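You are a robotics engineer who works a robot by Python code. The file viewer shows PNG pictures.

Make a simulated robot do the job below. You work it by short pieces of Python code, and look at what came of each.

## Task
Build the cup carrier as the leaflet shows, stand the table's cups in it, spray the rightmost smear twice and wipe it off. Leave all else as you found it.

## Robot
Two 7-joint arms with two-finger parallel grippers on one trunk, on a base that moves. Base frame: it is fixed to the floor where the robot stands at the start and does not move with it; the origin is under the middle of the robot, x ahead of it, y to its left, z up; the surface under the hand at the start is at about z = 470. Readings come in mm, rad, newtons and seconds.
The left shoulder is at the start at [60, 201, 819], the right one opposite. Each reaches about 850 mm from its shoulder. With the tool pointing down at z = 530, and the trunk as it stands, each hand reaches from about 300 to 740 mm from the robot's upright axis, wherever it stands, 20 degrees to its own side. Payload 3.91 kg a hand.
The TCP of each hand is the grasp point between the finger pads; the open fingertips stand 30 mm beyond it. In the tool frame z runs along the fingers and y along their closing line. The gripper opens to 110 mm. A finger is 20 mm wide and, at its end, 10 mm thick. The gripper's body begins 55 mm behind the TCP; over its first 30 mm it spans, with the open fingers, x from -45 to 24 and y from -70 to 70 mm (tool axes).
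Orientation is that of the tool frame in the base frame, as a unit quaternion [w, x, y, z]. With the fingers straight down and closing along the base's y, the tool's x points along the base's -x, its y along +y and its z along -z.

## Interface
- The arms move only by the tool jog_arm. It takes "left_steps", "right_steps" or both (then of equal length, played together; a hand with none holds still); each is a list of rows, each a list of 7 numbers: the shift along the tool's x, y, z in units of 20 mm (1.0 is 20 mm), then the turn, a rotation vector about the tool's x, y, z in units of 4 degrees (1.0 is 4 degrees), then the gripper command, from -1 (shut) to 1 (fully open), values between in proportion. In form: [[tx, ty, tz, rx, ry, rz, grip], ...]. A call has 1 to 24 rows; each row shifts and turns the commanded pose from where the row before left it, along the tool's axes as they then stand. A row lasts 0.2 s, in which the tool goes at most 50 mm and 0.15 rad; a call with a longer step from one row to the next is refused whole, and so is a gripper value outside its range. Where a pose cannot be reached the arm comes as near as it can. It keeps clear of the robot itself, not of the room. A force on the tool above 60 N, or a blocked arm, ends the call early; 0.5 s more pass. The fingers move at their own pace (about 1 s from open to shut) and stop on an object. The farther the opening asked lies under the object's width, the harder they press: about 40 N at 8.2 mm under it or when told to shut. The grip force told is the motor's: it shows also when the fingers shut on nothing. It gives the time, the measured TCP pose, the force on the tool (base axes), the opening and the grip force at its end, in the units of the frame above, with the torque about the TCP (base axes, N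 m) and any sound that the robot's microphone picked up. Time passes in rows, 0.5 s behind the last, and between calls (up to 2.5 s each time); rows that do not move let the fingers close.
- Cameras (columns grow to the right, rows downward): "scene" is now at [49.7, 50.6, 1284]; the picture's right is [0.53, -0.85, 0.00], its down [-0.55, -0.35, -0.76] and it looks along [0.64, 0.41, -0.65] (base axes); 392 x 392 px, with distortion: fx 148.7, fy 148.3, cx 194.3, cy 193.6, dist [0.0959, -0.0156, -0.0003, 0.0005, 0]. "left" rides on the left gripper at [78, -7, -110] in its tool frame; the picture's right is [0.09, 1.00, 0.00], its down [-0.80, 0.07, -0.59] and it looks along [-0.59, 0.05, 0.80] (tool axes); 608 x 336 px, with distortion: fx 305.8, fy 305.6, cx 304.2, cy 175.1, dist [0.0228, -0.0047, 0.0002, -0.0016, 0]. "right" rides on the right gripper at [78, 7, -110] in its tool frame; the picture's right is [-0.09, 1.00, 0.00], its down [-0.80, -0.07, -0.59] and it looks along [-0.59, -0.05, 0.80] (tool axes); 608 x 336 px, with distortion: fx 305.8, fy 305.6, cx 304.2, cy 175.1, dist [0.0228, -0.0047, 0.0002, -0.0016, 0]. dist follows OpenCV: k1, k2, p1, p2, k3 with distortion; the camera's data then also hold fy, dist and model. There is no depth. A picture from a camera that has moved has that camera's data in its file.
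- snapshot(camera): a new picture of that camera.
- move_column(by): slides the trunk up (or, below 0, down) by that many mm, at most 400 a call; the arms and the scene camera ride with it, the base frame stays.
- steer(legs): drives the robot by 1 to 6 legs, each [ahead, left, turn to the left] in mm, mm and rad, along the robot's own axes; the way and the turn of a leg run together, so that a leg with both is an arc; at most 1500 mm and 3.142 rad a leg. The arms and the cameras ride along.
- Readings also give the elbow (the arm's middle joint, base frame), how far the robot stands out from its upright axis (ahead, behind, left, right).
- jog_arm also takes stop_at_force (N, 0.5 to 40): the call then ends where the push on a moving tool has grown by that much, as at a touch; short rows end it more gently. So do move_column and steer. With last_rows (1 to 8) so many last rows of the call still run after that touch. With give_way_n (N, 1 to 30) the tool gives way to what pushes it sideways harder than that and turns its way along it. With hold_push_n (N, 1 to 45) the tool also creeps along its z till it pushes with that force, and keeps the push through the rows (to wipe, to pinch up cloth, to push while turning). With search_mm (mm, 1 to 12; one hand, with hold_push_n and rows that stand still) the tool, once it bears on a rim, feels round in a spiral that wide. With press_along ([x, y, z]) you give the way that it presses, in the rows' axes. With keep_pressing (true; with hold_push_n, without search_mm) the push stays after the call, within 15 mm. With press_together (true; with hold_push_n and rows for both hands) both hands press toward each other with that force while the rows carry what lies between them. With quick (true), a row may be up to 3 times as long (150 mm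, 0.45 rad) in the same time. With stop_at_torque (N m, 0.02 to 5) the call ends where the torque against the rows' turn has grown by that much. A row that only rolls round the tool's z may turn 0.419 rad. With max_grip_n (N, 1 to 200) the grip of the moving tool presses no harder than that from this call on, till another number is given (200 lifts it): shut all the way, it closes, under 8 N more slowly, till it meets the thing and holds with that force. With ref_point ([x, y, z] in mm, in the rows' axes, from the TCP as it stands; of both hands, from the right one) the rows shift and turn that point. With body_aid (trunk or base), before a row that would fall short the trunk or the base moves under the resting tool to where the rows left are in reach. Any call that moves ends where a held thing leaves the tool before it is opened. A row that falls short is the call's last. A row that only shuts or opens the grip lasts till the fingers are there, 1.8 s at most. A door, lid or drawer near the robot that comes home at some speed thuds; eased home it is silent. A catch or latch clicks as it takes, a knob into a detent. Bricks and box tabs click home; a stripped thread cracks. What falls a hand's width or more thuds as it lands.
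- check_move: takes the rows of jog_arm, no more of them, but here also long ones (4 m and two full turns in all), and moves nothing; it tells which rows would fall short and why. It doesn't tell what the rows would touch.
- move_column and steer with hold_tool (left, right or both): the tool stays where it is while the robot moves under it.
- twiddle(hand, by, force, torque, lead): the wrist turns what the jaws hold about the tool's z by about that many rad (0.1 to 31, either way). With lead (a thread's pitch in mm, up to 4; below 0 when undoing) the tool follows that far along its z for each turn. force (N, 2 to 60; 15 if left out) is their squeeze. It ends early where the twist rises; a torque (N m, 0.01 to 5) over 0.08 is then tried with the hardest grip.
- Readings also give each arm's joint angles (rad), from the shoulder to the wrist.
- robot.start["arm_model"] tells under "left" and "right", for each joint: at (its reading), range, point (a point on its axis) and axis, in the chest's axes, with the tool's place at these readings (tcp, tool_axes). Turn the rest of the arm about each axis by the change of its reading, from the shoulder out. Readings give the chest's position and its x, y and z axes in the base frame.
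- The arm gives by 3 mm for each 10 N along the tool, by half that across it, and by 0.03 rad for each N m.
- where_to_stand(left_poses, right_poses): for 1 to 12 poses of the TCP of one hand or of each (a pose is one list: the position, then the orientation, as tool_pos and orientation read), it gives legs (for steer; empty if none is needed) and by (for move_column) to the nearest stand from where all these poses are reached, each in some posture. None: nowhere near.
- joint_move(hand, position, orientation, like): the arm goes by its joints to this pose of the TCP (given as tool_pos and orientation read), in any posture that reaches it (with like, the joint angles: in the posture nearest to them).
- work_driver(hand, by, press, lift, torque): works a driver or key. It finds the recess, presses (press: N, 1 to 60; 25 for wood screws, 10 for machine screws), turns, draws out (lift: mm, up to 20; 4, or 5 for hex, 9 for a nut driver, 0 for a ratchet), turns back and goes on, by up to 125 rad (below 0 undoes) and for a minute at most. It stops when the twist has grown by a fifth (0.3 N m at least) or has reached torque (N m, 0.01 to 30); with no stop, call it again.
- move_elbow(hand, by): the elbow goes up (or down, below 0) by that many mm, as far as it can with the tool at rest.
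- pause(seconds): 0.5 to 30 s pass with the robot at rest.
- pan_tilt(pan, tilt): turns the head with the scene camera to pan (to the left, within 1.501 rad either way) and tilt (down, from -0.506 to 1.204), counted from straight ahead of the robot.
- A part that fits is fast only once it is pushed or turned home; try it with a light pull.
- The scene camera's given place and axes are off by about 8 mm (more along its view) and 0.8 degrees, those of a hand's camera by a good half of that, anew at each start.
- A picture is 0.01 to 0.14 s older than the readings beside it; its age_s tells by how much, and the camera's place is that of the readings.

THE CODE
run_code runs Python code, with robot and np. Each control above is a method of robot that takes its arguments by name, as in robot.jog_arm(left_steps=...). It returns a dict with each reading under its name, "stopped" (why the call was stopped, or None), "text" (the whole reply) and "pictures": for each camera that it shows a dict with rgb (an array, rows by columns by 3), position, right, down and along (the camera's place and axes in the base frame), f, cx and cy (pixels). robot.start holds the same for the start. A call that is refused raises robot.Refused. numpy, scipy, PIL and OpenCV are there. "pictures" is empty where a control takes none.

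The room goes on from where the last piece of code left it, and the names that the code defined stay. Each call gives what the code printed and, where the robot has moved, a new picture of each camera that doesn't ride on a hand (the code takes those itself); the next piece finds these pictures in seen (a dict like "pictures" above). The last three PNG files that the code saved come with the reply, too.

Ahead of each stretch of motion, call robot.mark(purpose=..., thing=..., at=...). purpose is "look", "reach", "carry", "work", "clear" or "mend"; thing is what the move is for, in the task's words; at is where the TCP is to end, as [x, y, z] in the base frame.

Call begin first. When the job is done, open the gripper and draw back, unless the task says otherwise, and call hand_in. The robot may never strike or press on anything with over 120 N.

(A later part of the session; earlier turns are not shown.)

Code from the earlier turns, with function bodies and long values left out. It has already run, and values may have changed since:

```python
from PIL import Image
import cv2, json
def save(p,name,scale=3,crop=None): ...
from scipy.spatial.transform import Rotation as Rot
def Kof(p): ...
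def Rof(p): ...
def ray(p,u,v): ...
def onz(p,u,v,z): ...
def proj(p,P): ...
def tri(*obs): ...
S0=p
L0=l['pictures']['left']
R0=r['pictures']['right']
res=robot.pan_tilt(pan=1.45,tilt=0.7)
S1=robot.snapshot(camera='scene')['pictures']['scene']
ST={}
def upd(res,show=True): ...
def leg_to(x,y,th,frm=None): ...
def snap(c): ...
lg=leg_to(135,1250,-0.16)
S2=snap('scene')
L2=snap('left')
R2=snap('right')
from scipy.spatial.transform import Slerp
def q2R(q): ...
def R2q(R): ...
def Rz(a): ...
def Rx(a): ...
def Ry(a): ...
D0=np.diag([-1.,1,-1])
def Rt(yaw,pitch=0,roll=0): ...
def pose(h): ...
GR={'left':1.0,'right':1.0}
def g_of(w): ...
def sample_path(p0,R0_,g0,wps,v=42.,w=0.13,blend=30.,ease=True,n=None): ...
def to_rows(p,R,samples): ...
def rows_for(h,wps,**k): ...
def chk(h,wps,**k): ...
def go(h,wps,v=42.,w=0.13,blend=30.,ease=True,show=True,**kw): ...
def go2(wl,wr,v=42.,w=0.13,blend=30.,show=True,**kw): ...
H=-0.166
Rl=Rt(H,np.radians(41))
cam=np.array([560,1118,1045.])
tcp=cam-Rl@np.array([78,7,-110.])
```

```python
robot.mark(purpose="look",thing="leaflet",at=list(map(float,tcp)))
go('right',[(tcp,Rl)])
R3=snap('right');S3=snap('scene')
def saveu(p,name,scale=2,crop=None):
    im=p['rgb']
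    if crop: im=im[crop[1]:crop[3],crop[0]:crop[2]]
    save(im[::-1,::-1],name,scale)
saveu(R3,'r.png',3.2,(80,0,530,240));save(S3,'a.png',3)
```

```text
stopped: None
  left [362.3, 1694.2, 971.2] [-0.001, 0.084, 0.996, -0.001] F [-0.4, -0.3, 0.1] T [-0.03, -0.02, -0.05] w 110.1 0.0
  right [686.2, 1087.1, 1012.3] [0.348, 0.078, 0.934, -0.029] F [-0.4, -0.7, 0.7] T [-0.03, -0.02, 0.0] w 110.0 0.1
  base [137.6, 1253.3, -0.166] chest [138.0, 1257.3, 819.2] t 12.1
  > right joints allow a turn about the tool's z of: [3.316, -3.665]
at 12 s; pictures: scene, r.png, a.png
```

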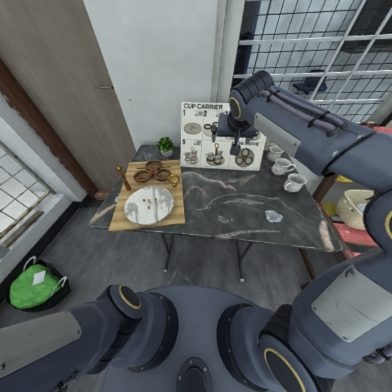

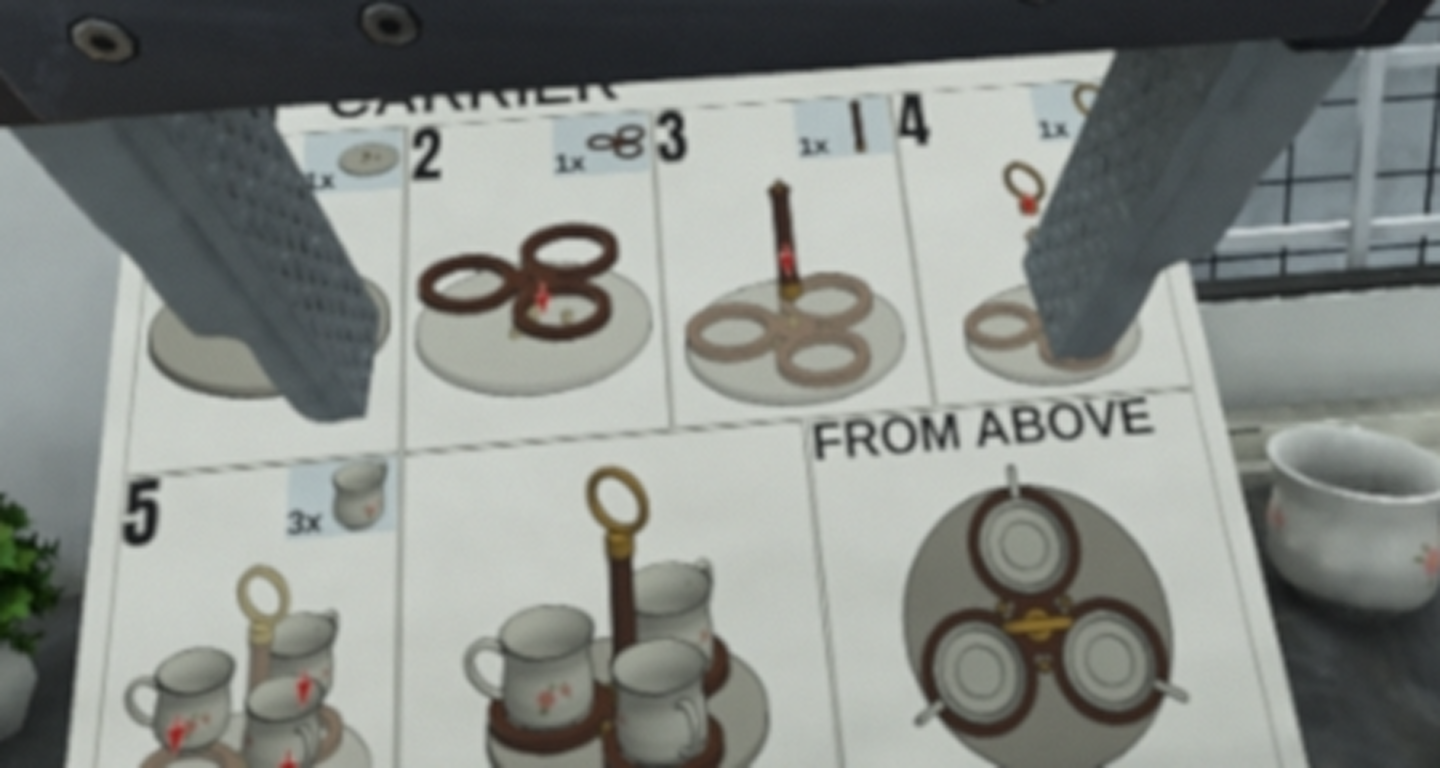

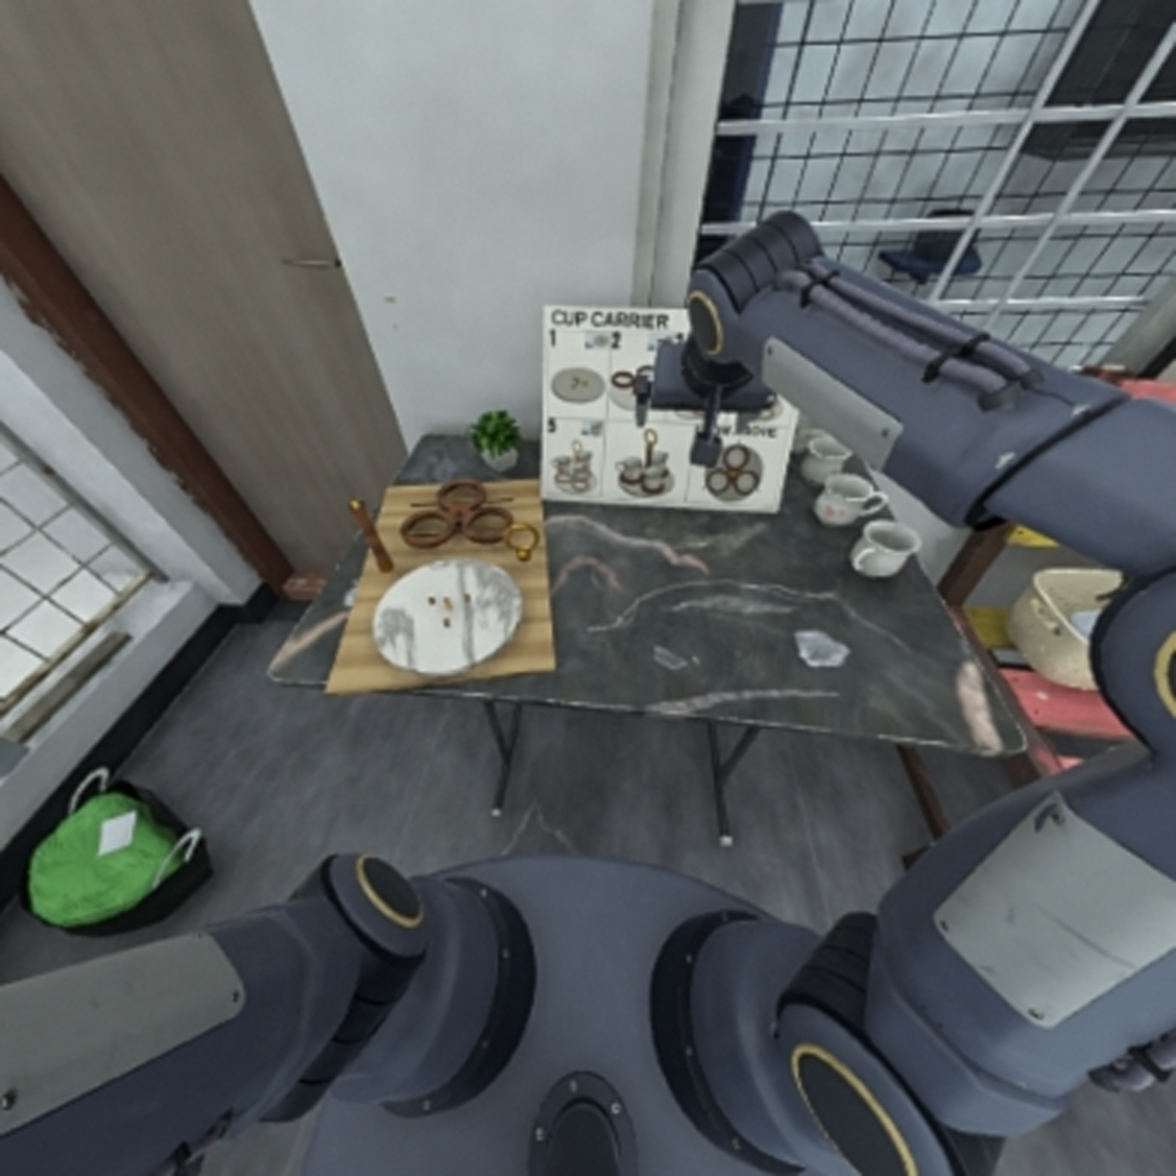

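```python
def snapn(c,n=4):
    ps=[snap(c) for _ in range(n)];p=dict(ps[-1]);p['rgb']=np.mean([q['rgb'].astype(float) for q in ps],0).round().astype(np.uint8);return p
def sharp(im,s=1.2,a=1.5):
    f=im.astype(float);return np.clip(f+a*(f-cv2.GaussianBlur(f,(0,0),s)),0,255).astype(np.uint8)
R3=snapn('right',5)
u=sharp(R3['rgb'])[::-1,::-1]
save(u,'a.png',7,(200,120,360,230))
save(u,'b.png',8,(340,115,460,225))
save(u,'c.png',5,(200,215,480,336))
```

```text
at 12 s; pictures: a.png, b.png, c.png
```

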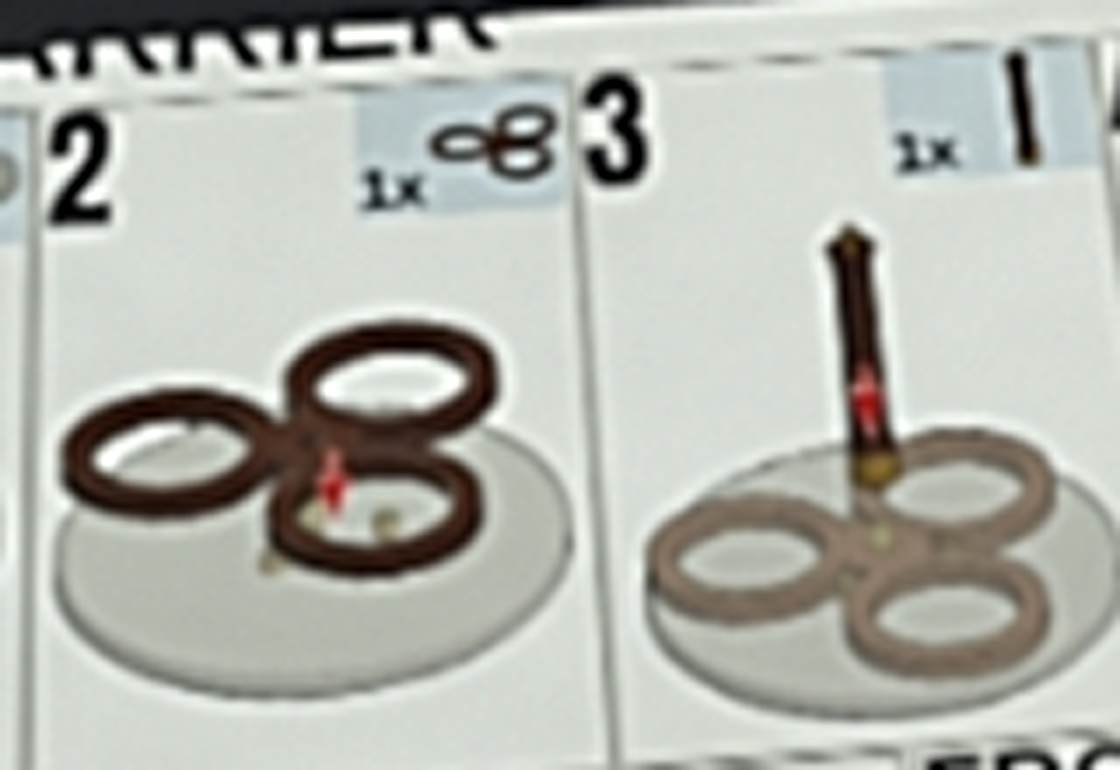

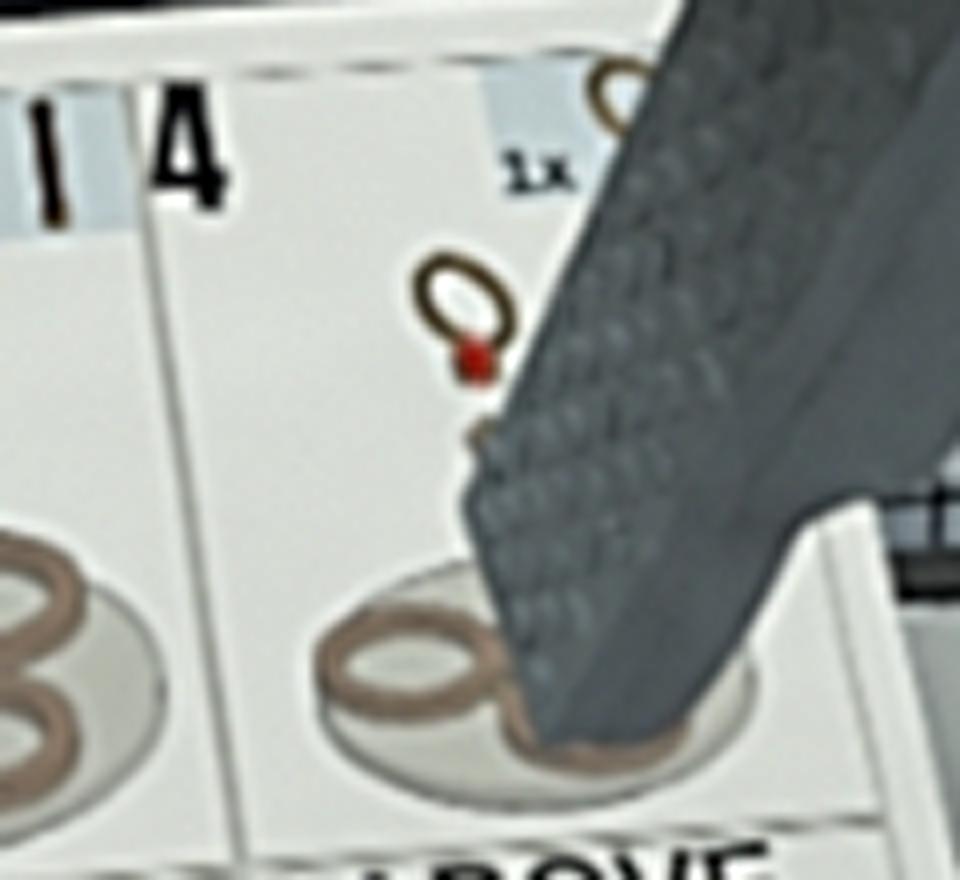

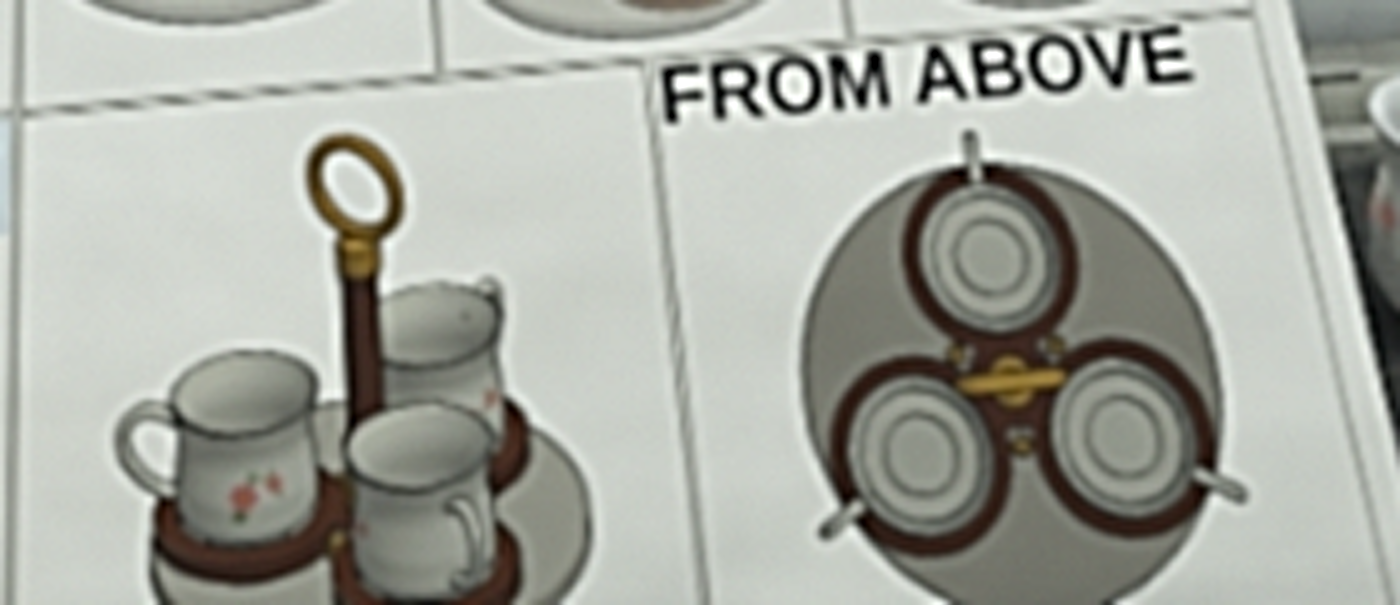

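```python
print('post',onz(S3,100+28.5,145+45,752),'top',tri((S3,100+18.5,145+22.5),(S0,60+182/8,95+258/8)))
print('plate',onz(S3,100+53,145+26.8,775),'base',onz(S3,100+49.6,145+57.5,765),'ring',onz(S3,174.6,186,752))
robot.mark(purpose="reach",thing="three-ring holder",at=[790,1430,800])
go('left',[([545,1440,950],Rt(H))])
L3=snapn('left');saveu(L3,'l.png',2.4)
```

```text
post [ 691.2 1530.3  752. ] top (array([ 691.5, 1528.9,  872.4]), [8.9, 8.9])
plate [ 788.6 1425.   775. ] base [ 599.1 1420.1  765. ] ring [ 703.9 1317.7  752. ]
stopped: None
  left [542.9, 1441.7, 952.0] [-0.001, 0.083, 0.997, -0.001] F [-0.1, -0.3, 0.6] T [0.0, -0.01, 0.01] w 110.1 0.1
  right [687.2, 1087.1, 1013.8] [0.348, 0.078, 0.934, -0.029] F [0.0, 0.1, 0.2] T [-0.03, 0.02, -0.02] w 110.0 0.0
  base [137.6, 1253.3, -0.166] chest [138.4, 1257.1, 819.3] t 15.1
  > left joints allow a turn about the tool's z of: [3.665, -2.618]
at 15 s; pictures: scene, l.png
```

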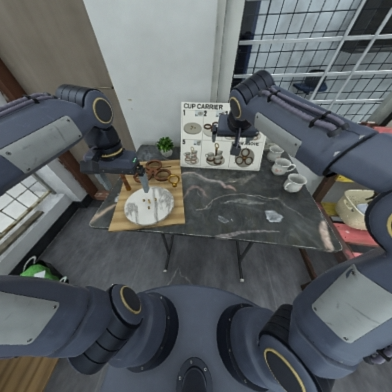

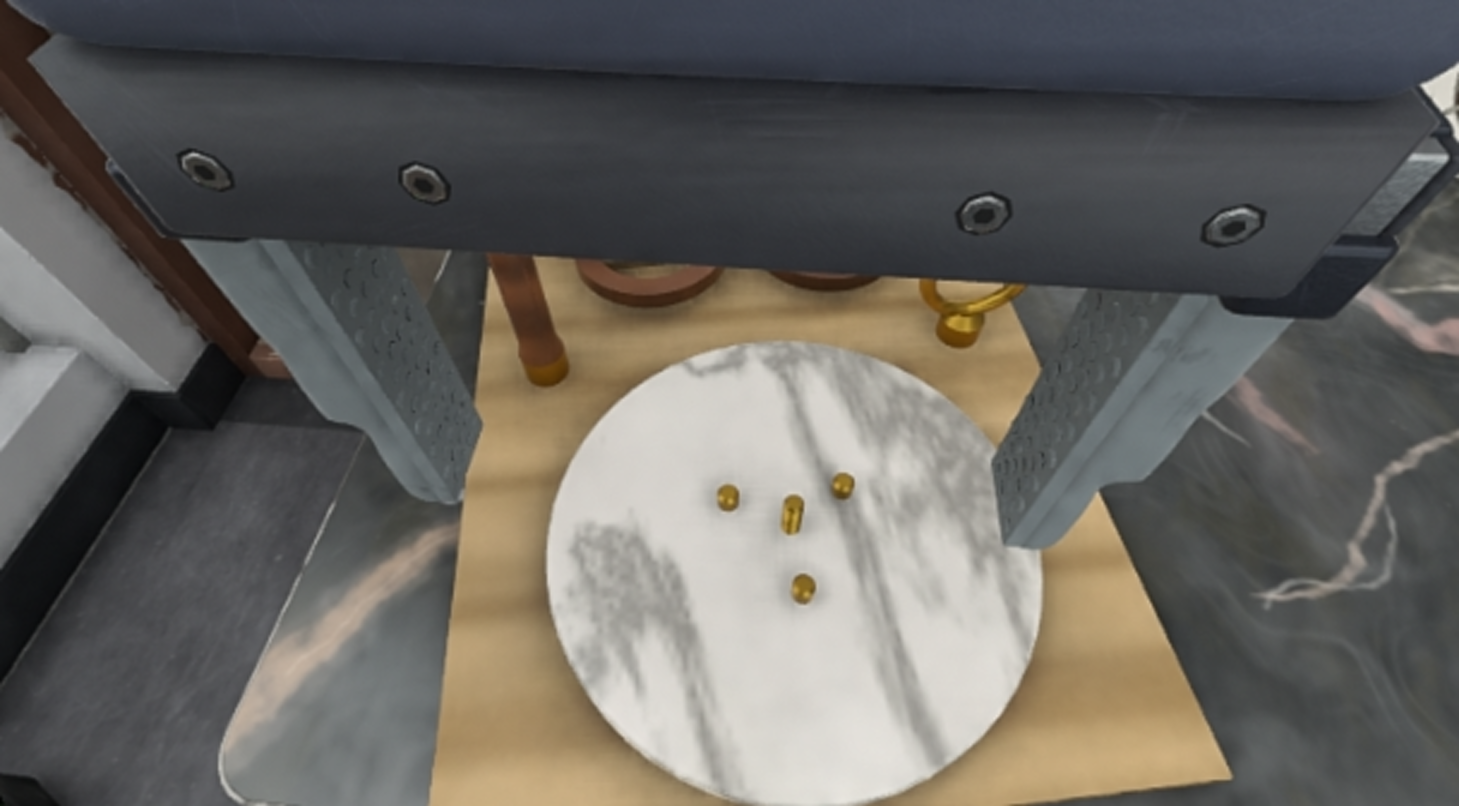

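```python
print({k:v for k,v in L3.items() if k!='rgb'})
go('left',[([690,1425,930],Rt(H))])
L4=snapn('left');saveu(L4,'l.png',2.4)
with np.printoptions(precision=4): 
    print({k:v for k,v in L4.items() if k!='rgb'})
    for h,P in(('left',L0),('right',R0)):
        Rr=q2R(robot.start[h+'_orientation']);print(Rr.T@(P['position']-robot.start[h+'_tool_pos']),Rof(P)@Rr)
print(robot.snapshot(camera='left')['text'])
```

```text
{'position': array([ 465.8, 1449. , 1063.7]), 'right': array([0.1, 1. , 0. ]), 'down': array([ 0.8, -0.1,  0.6]), 'along': array([ 0.6, -0. , -0.8]), 'f': 305.8, 'cx': 304.2, 'cy': 175.1, 'fy': 305.6, 'dist': array([ 0., -0.,  0., -0.,  0.]), 'model': 'radial', 'age_s': 0.04}
stopped: None
  left [692.6, 1424.0, 928.7] [0.001, 0.083, 0.997, 0.004] F [-0.7, 0.3, 0.3] T [-0.02, -0.05, 0.01] w 110.1 0.1
  right [687.3, 1087.2, 1013.8] [0.348, 0.078, 0.934, -0.029] F [0.1, -0.2, 0.9] T [-0.02, 0.02, -0.02] w 110.0 0.1
  base [137.6, 1253.3, -0.166] chest [138.4, 1256.8, 819.9] t 17.0
  > left joints allow a turn about the tool's z of: [3.491, -2.793]
{'position': array([ 615.6, 1430.2, 1040.5]), 'right': array([0.0791, 0.9968, 0.0056]), 'down': array([ 0.8004, -0.0668,  0.5958]), 'along': array([ 0.5943, -0.0426, -0.8031]), 'f': 305.8, 'cx': 304.2, 'cy': 175.1, 'fy': 305.6, 'dist': array([ 0.0228, -0.0047,  0.0002, -0.0016,  0.    ]), 'model': 'radial', 'age_s': 0.051}
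[  78.0216   -6.6216 -110.7312] [[ 0.0882  0.9961 -0.0014]
 [-0.8014  0.0701 -0.594 ]
 [-0.5917  0.0536  0.8044]]
[  77.9232    7.     -111.5444] [[-0.0878  0.9962 -0.002 ]
 [-0.7991 -0.0716 -0.597 ]
 [-0.5948 -0.0508  0.8022]]
taken
at 17 s; pictures: scene, l.png
```

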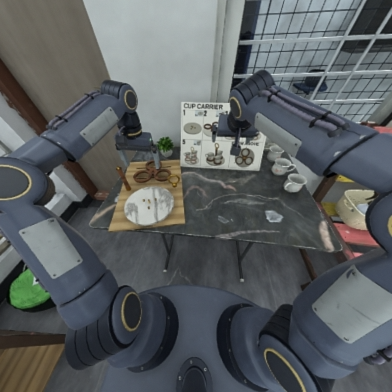

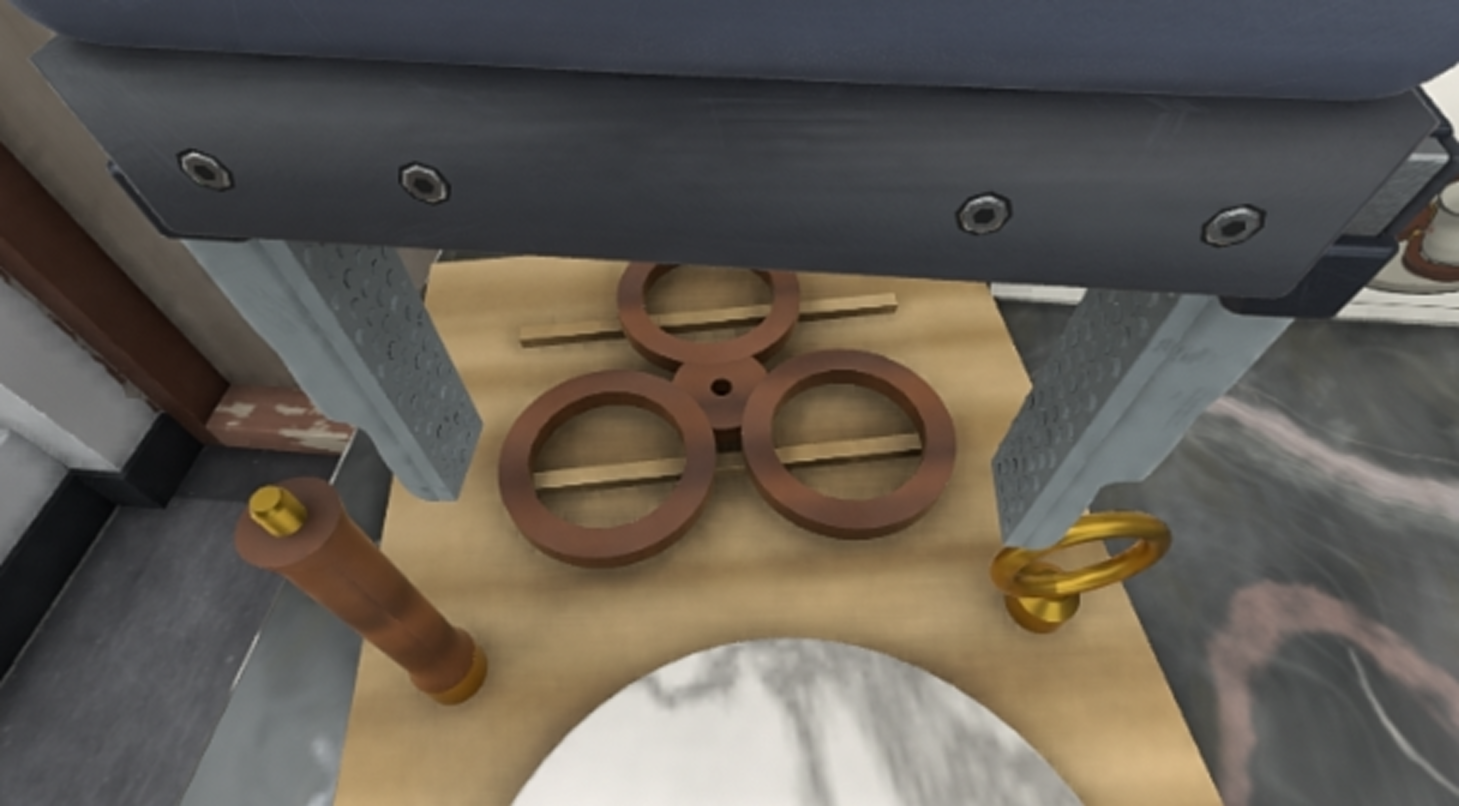

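```python
from scipy.optimize import least_squares
from scipy.ndimage import map_coordinates
def U(u,v,s=2.4): return (607-((u+.5)/s-.5),335-((v+.5)/s-.5))
def zoom(p,name,box,scale=8,curves=(),pts=(),flip=True,step=10):
    x0,y0,x1,y1=box;im=p['rgb'][y0:y1,x0:x1]
    if flip: im=im[::-1,::-1]
    im=cv2.resize(np.ascontiguousarray(im),None,fx=scale,fy=scale,interpolation=cv2.INTER_CUBIC)
    def m(u,v):
        return (((x1-1-u) if flip else (u-x0))+.5)*scale-.5,(((y1-1-v) if flip else (v-y0))+.5)*scale-.5
    for u in range((x0//step+1)*step,x1,step):
        a=int(round(m(u,0)[0]));cv2.line(im,(a,0),(a,8),(0,255,255),1);cv2.putText(im,str(u),(a-12,20),0,0.4,(0,255,255),1)
    for v in range((y0//step+1)*step,y1,step):
        a=int(round(m(0,v)[1]));cv2.line(im,(0,a),(8,a),(0,255,255),1);cv2.putText(im,str(v),(10,a+4),0,0.4,(0,255,255),1)
    for c in curves:
        uv=proj(p,c);q=np.array([m(*t) for t in uv]);q=np.clip(q,-1e4,1e4);cv2.polylines(im,[(q*16).astype(np.int32)],False,(0,255,0),1,cv2.LINE_AA,4)
    for t in pts:
        if len(t)==3:t=proj(p,t)[0]
        a=m(*t);cv2.drawMarker(im,(int(round(a[0])),int(round(a[1]))),(255,0,255),cv2.MARKER_CROSS,7,1)
    if name: Image.fromarray(im).save(name)
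    return im
def circ(c,r,a0=0,a1=360,n=73):
    a=np.radians(np.linspace(a0,a1,n));return np.array(c,float)+r*np.c_[np.cos(a),np.sin(a),0*a]
def edges(p,curve,rng=3.,mask=None,thr=4):
    uv=proj(p,curve);t=np.gradient(uv,axis=0);t/=np.linalg.norm(t,axis=1)[:,None];n=np.c_[-t[:,1],t[:,0]]
    im=cv2.GaussianBlur(p['rgb'].astype(float),(0,0),0.6);s=np.arange(-rng,rng+.01,.1);out=[]
    for q,nn in zip(uv,n):
        if not(rng+1<q[0]<im.shape[1]-rng-2 and rng+1<q[1]<im.shape[0]-rng-2):continue
        if mask is not None and not mask[int(q[1]),int(q[0])]:continue
        def S(o):
            xy=q+(s+o)[:,None]*nn;return np.array([map_coordinates(im[...,k],[xy[:,1],xy[:,0]],order=1) for k in range(3)])
        g=np.linalg.norm(S(.6)-S(-.6),axis=0);i=g.argmax()
        if 0<i<len(s)-1 and g[i]>thr: out.append(q+s[i]*nn)
    return np.array(out).reshape(-1,2)
def rays(p,uv):
    x=cv2.undistortPointsIter(np.array(uv,float).reshape(-1,1,2),Kof(p),np.array(p['dist'],float),None,None,(3,50,1e-10))[:,0]
    return np.c_[x,np.ones(len(x))]@Rof(p)
def onzs(p,uv,z):
    d=rays(p,uv);o=np.array(p['position']);return o+d*((z-o[2])/d[:,2])[:,None]
def fitcirc(obs,c,r,fixz=False,rngs=(5,3,2),fixr=False):
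    x=np.array([*c,r],float)
    for rg in rngs:
        E=[(p,edges(p,circ(x[:3],x[3],a0,a1,max(10,int((a1-a0)/3))),rg,mk)) for p,a0,a1,mk in obs]
        def f(y):
            z=c[2] if fixz else y[2];rr=r if fixr else y[3]
            return np.concatenate([np.linalg.norm(onzs(p,e,z)[:,:2]-y[:2],axis=1)-rr for p,e in E if len(e)])
        s=least_squares(f,x,loss='cauchy',f_scale=.4);x=s.x
    print('circle',np.round(x,2).tolist(),'n',[len(e) for _,e in E],'med',round(float(np.median(abs(s.fun))),2))
    return x
ML=np.ones((336,608),np.uint8)
for poly in ([(0,0),(1459,0),(1459,340),(0,250)],[(160,235),(425,235),(495,425),(470,515),(405,510)],[(1080,280),(1320,310),(1150,495),(1050,562),(995,558),(980,465)]):
    cv2.fillPoly(ML,[np.array([U(*t) for t in poly]).round().astype(np.int32)],0)
print('post foot',tri((L3,*U(547,386)),(L4,*U(452,705))))
print('ring foot',tri((L3,*U(957,347)),(L4,*U(1040,632))))
print('marble mark',tri((L3,*U(700,372)),(L4,*U(668,702))))
print('stud base',onz(L3,*U(791,526),760))
c0=onz(L3,*U(791,526),760)
B=fitcirc([(L3,0,360,ML)],c0,112,fixz=True,rngs=(8,4,2))
B=fitcirc([(L3,-90,90,ML),(L4,-60,60,ML)],B[:3],B[3],rngs=(8,4,2))
zoom(L3,'a.png',(150,0,400,220),4.5,[circ(B[:3],B[3])],[B[:3]])
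zoom(L3,'b.png',(245,75,320,150),12,pts=[B[:3]])
```

```text
post foot (array([ 685. , 1520.6,  774. ]), [0.2, 0.2])
ring foot (array([ 692.9, 1314.3,  775. ]), [0.6, 0.6])
marble mark (array([ 676.1, 1445.9,  789.3]), [0.1, 0.1])
stud base [ 608.2 1409.5  760. ]
circle [607.7, 1409.76, -955.69, 108.82] n [94] med 0.24
Traceback (most recent call last):
  File "code13", line 59, in <module>
    B=fitcirc([(L3,-90,90,ML),(L4,-60,60,ML)],B[:3],B[3],rngs=(8,4,2))
  File "code13", line 47, in fitcirc
    s=least_squares(f,x,loss='cauchy',f_scale=.4);x=s.x
  File "code13", line 46, in f
    return np.concatenate([np.linalg.norm(onzs(p,e,z)[:,:2]-y[:2],axis=1)-rr for p,e in E if len(e)])
           ~~~~~~~~~~~~~~^^^^^^^^^^^^^^^^^^^^^^^^^^^^^^^^^^^^^^^^^^^^^^^^^^^^^^^^^^^^^^^^^^^^^^^^^^^^
ValueError: need at least one array to concatenate
at 17 s; pictures: none, as the robot has not moved
```

```python
def fitcirc(obs,c,r,fixz=False,rngs=(5,3,2),fixr=False,quiet=False):
    x=np.array([*c,r],float);free=[0,1]+([] if fixz else [2])+([] if fixr else [3])
    for rg in rngs:
        E=[(p,edges(p,circ(x[:3],x[3],a0,a1,max(10,int((a1-a0)/3))),rg,mk)) for p,a0,a1,mk in obs]
        def f(t):
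            y=x.copy();y[free]=t
            return np.concatenate([np.linalg.norm(onzs(p,e,y[2])[:,:2]-y[:2],axis=1)-y[3] for p,e in E if len(e)])
        s=least_squares(f,x[free],loss='cauchy',f_scale=.5);x[free]=s.x
    if not quiet: print('circle',np.round(x,2).tolist(),'n',[len(e) for _,e in E],'med',round(float(np.median(abs(s.fun))),2))
    return x
c0=onz(L3,*U(791,526),786)
B=fitcirc([(L3,0,360,ML)],c0,99.5,fixz=True,rngs=(4,2))
B=fitcirc([(L3,-100,100,ML),(L4,-60,60,ML)],B[:3],B[3],rngs=(6,4,2))
zoom(L3,'a.png',(150,0,400,220),4.5,[circ(B[:3],B[3])],[B[:3]])
zoom(L3,'b.png',(245,75,320,150),12,pts=[B[:3]])
zoom(L4,'c.png',(195,85,415,235),6)
```

```text
circle [595.43, 1413.19, 786.0, 99.55] n [98] med 0.27
circle [595.01, 1412.88, 786.36, 99.57] n [55, 38] med 0.16
at 17 s; pictures: a.png, b.png, c.png
```

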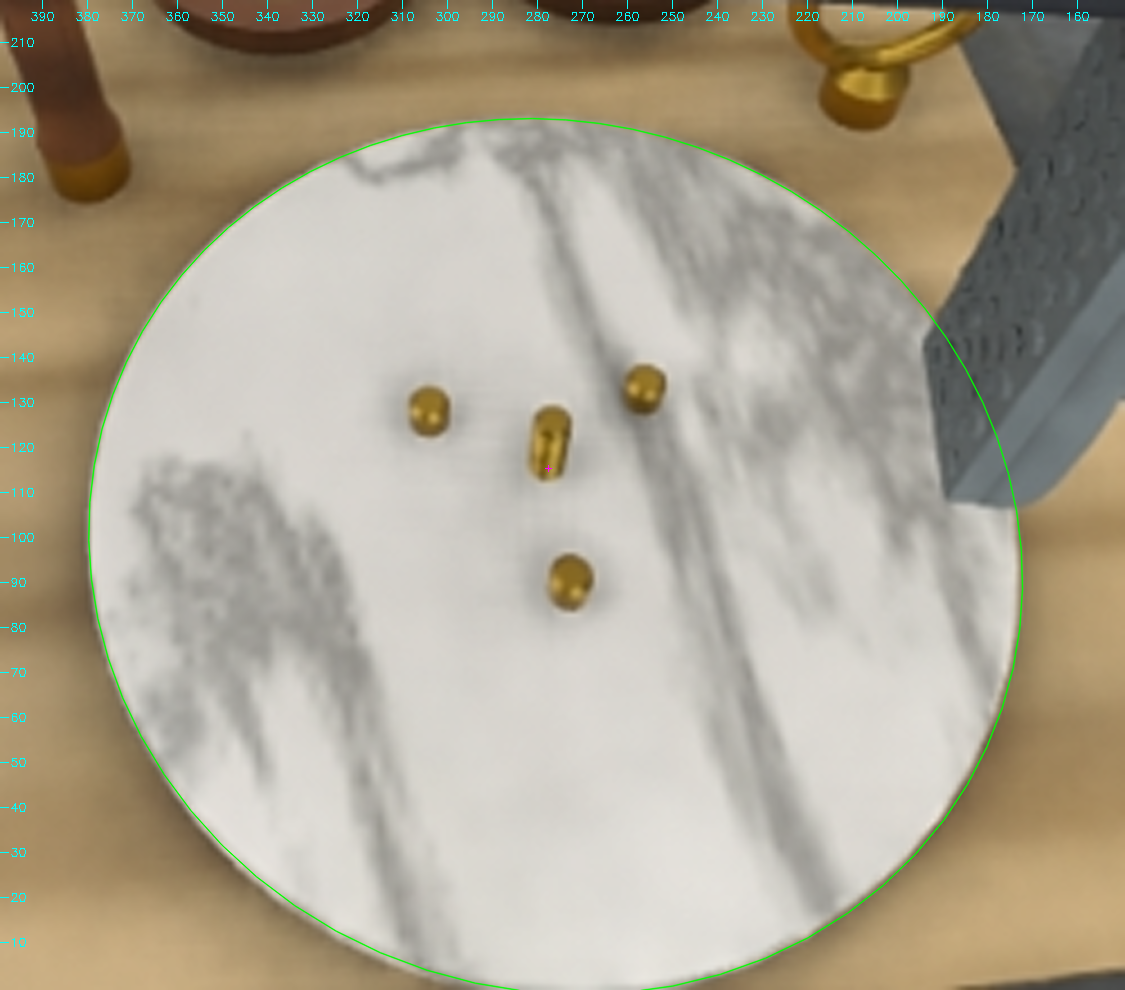

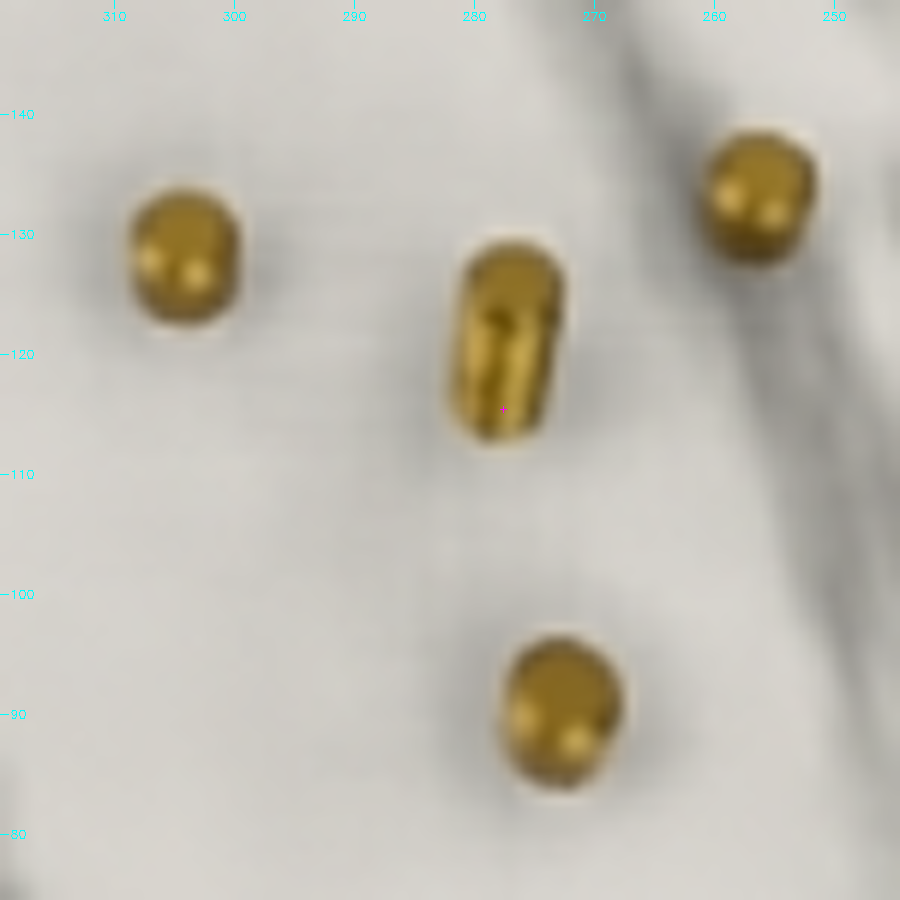

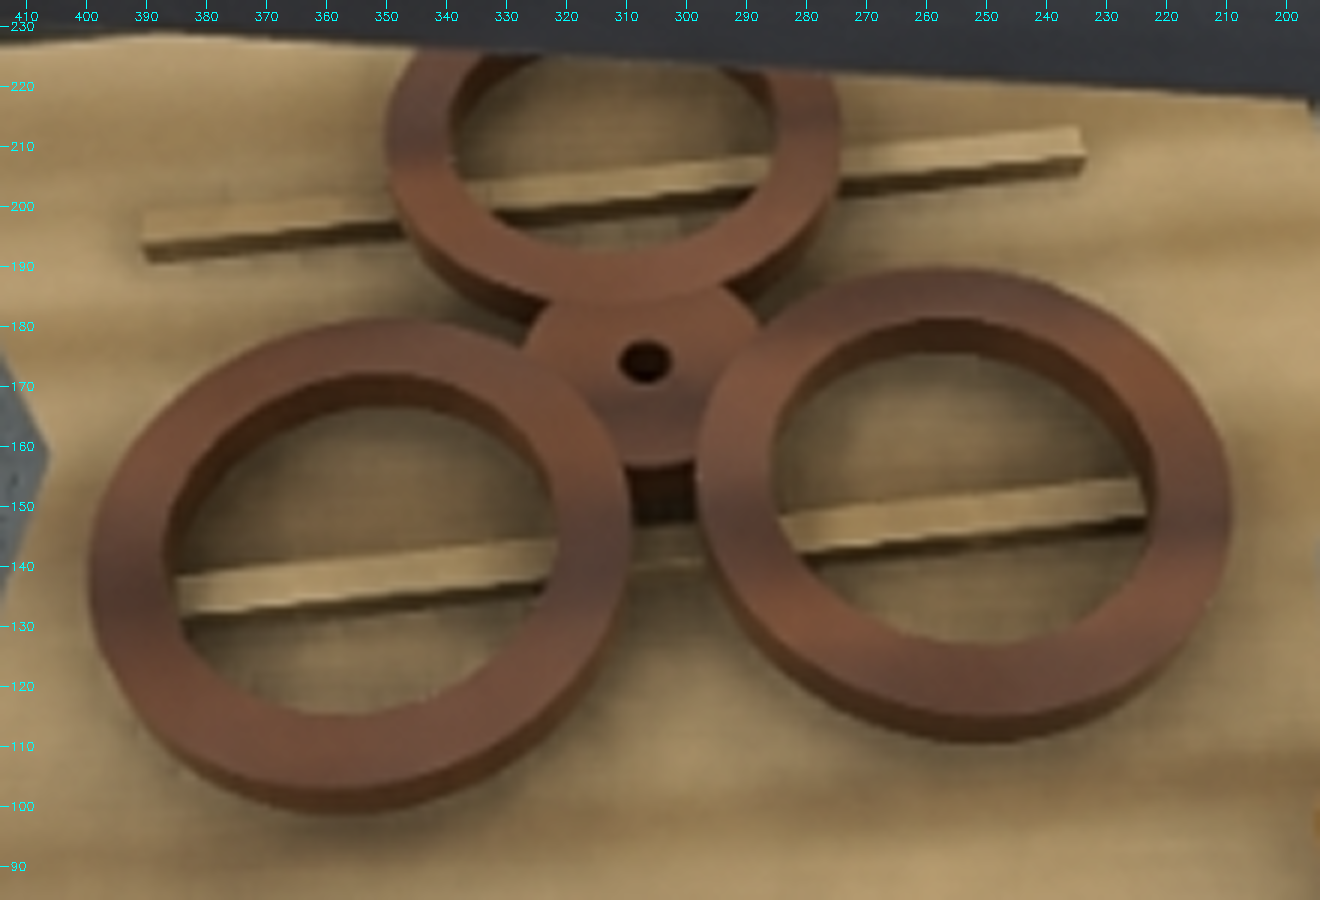

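```python
for z in (786,790,794):
    print('z',z,'hole',onz(L4,306.7,174.2,z))
    for (u_,v_) in[(354,143),(254,154),(312,210)]:
        c=onz(L4,u_,v_,z);a=fitcirc([(L4,0,360,ML)],c,31,fixz=True,rngs=(3,2,1.5));b=fitcirc([(L4,-110,110,ML)],a[:3],43.5,fixz=True,rngs=(2.5,1.5))
z=790
cs=[fitcirc([(L4,0,360,ML)],onz(L4,u_,v_,z),31,fixz=True,rngs=(3,2,1.5),quiet=True) for (u_,v_) in[(354,143),(254,154),(312,210)]]
cv_=[circ(c[:3],r_) for c in cs for r_ in(c[3],43)]
zoom(L4,'c.png',(195,85,415,235),6,cv_)
zoom(L3,'a.png',(220,195,380,240),9,cv_)
for t in [(304.1,127),(256.6,131.6),(273.2,88.6)]:
    P=onz(L3,*t,786.4)-B[:3];print(P,np.hypot(*P[:2]),np.degrees(np.arctan2(P[1],P[0])))
for z in (805,810,815,820): print(z,proj(L3,[595.4,1413.2,z]))
zoom(L4,'b.png',(390,30,520,145),8)
```

```text
z 786 hole [ 803.  1419.4  786. ]
circle [772.54, 1467.8, 786.0, 31.76] n [113] med 0.19
circle [772.82, 1467.71, 786.0, 43.58] n [69] med 0.23
circle [776.31, 1369.33, 786.0, 31.8] n [119] med 0.2
circle [776.42, 1369.37, 786.0, 43.7] n [71] med 0.21
circle [859.56, 1421.5, 786.0, 31.32] n [49] med 0.29
circle [854.47, 1422.03, 786.0, 43.24] n [15] med 0.27
z 790 hole [ 800.  1419.5  790. ]
circle [770.07, 1467.21, 790.0, 31.26] n [113] med 0.19
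circle [770.35, 1467.13, 790.0, 42.89] n [69] med 0.22
circle [773.78, 1370.28, 790.0, 31.31] n [119] med 0.19
circle [773.88, 1370.32, 790.0, 43.01] n [71] med 0.21
circle [855.78, 1421.64, 790.0, 30.84] n [49] med 0.27
circle [850.51, 1422.2, 790.0, 42.55] n [15] med 0.26
z 794 hole [ 797.1 1419.7  794. ]
circle [767.61, 1466.62, 794.0, 30.77] n [113] med 0.18
circle [767.89, 1466.54, 794.0, 42.21] n [69] med 0.22
circle [771.26, 1371.24, 794.0, 30.8] n [119] med 0.19
circle [771.36, 1371.28, 794.0, 42.32] n [71] med 0.2
circle [851.92, 1421.76, 794.0, 30.36] n [49] med 0.26
circle [847.29, 1422.22, 794.0, 42.02] n [16] med 0.32
[14.7 25.1  0. ] 29.053088129858512 59.566666709974186
[ 16.2 -23.6   0. ] 28.597801332338122 -55.546900744651154
[-27.2  -0.5   0. ] 27.1613246851083 -178.9795126444295
805 [[276.6 124.4]]
810 [[276.2 126.9]]
815 [[275.8 129.5]]
820 [[275.4 132.1]]
at 17 s; pictures: c.png, a.png, b.png
```

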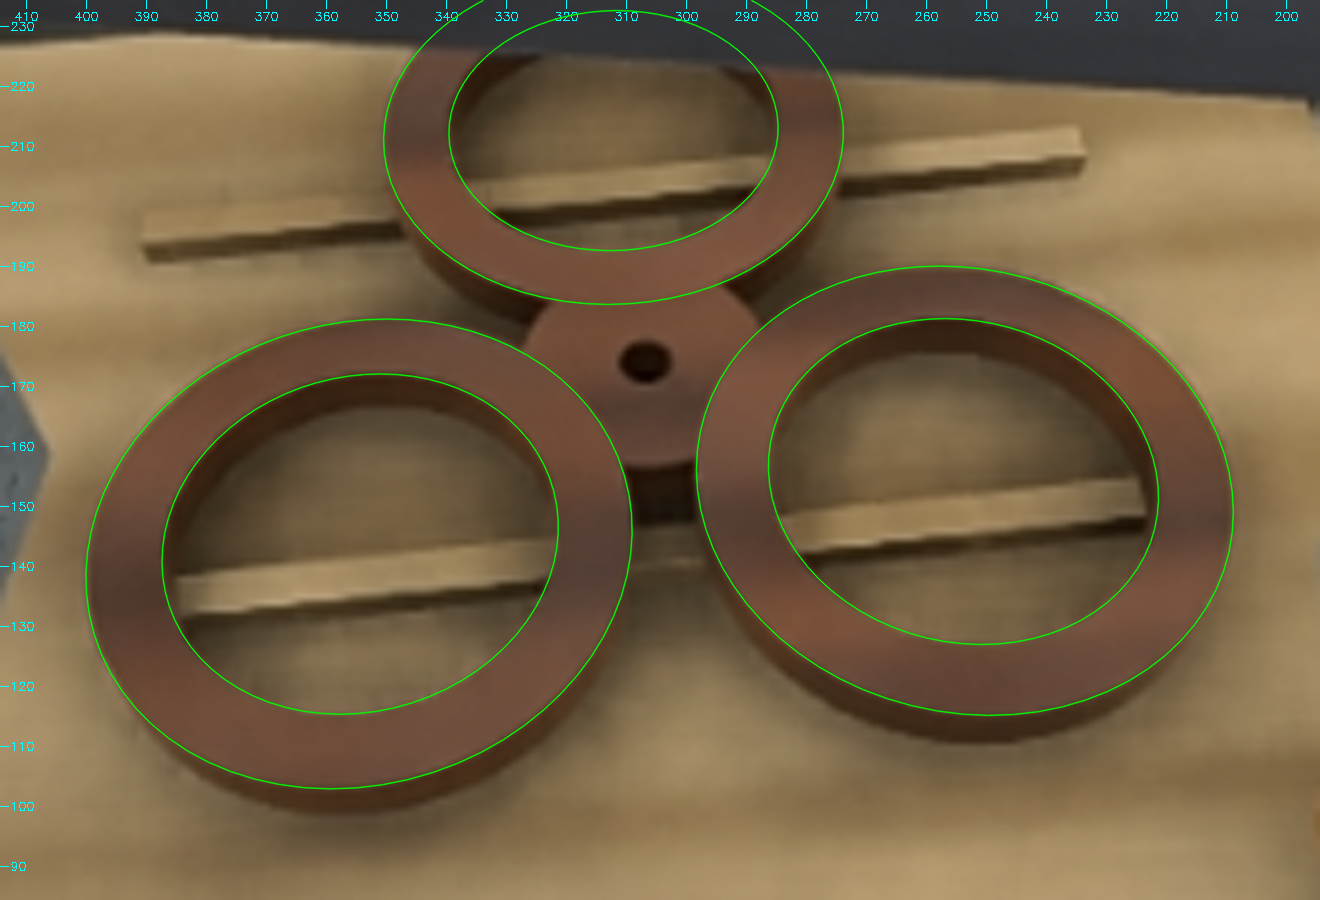

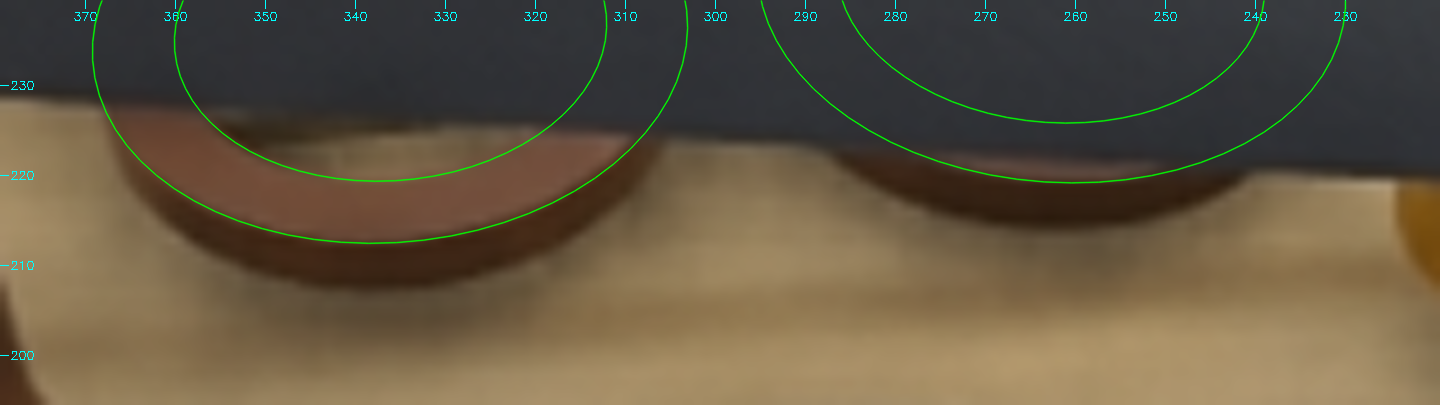

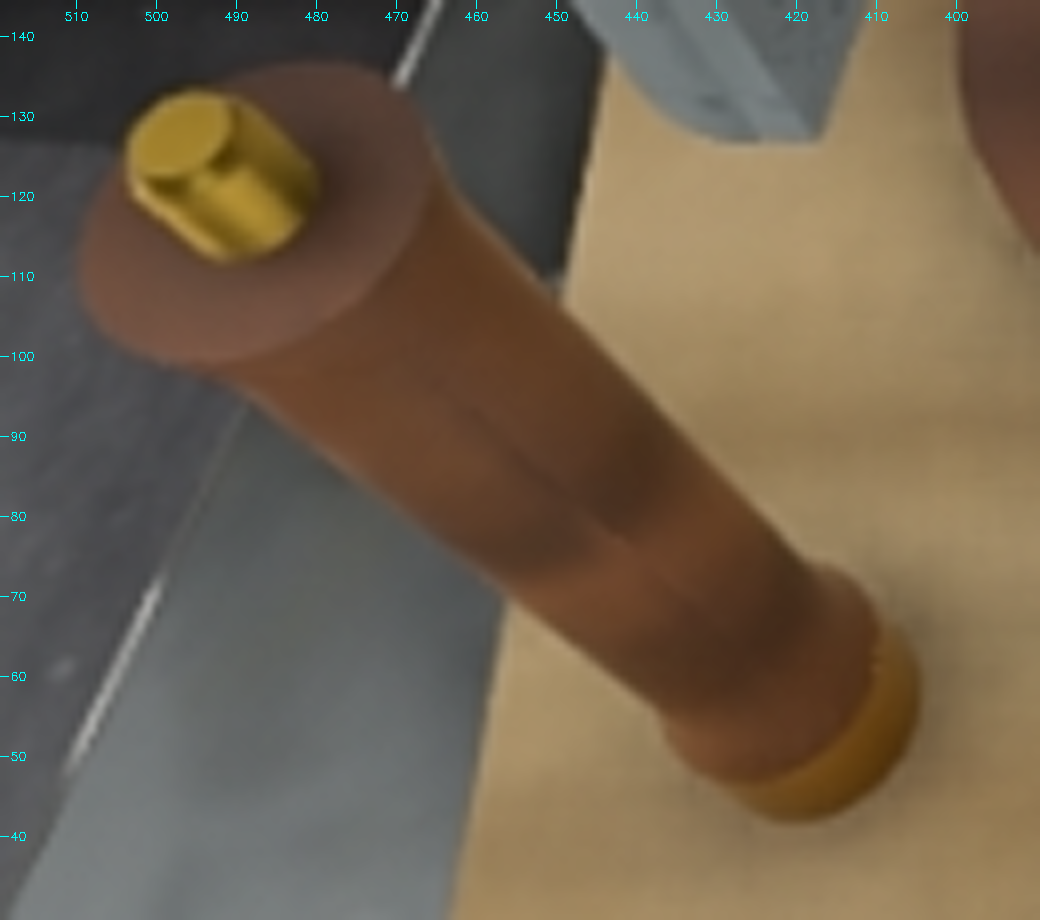

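```python
def ortho(M):
    u_,s_,v_=np.linalg.svd(M);return u_@v_
MNT={}
for h,P in(('left',L0),('right',R0)):
    Rr=q2R(robot.start[h+'_orientation']);MNT[h]=[Rr.T@(P['position']-robot.start[h+'_tool_pos']),ortho(Rof(P)@Rr)]
def toolcam(p,h,t=None,Rm=None):
    t=MNT[h][0] if t is None else t;Rm=MNT[h][1] if Rm is None else Rm
    q=dict(p);q.update(position=np.array(t,float),right=Rm[0],down=Rm[1],along=Rm[2]);return q
T=toolcam(L4,'left',[78,-7,-110])
fc=lambda y:np.array([[10,y,-20],[10,y,30],[-10,y,30],[-10,y,-20.]])
a=zoom(T,None,(395,115,485,215),7,[fc(55)]);b=zoom(toolcam(L2,'left',[78,-7,-110]),None,(120,100,210,200),7,[fc(-55)])
Image.fromarray(np.hstack([a,b])).save('a.png')
print(proj(T,fc(55)),proj(T,fc(-55)))
```

```text
[[451.3 189.3]
 [413.1 127.4]
 [402.2 160. ]
 [433.4 226.5]] [[153.2 168.6]
 [193.7 109.6]
 [198.5 144.8]
 [163.5 209.6]]
at 17 s; pictures: a.png
```

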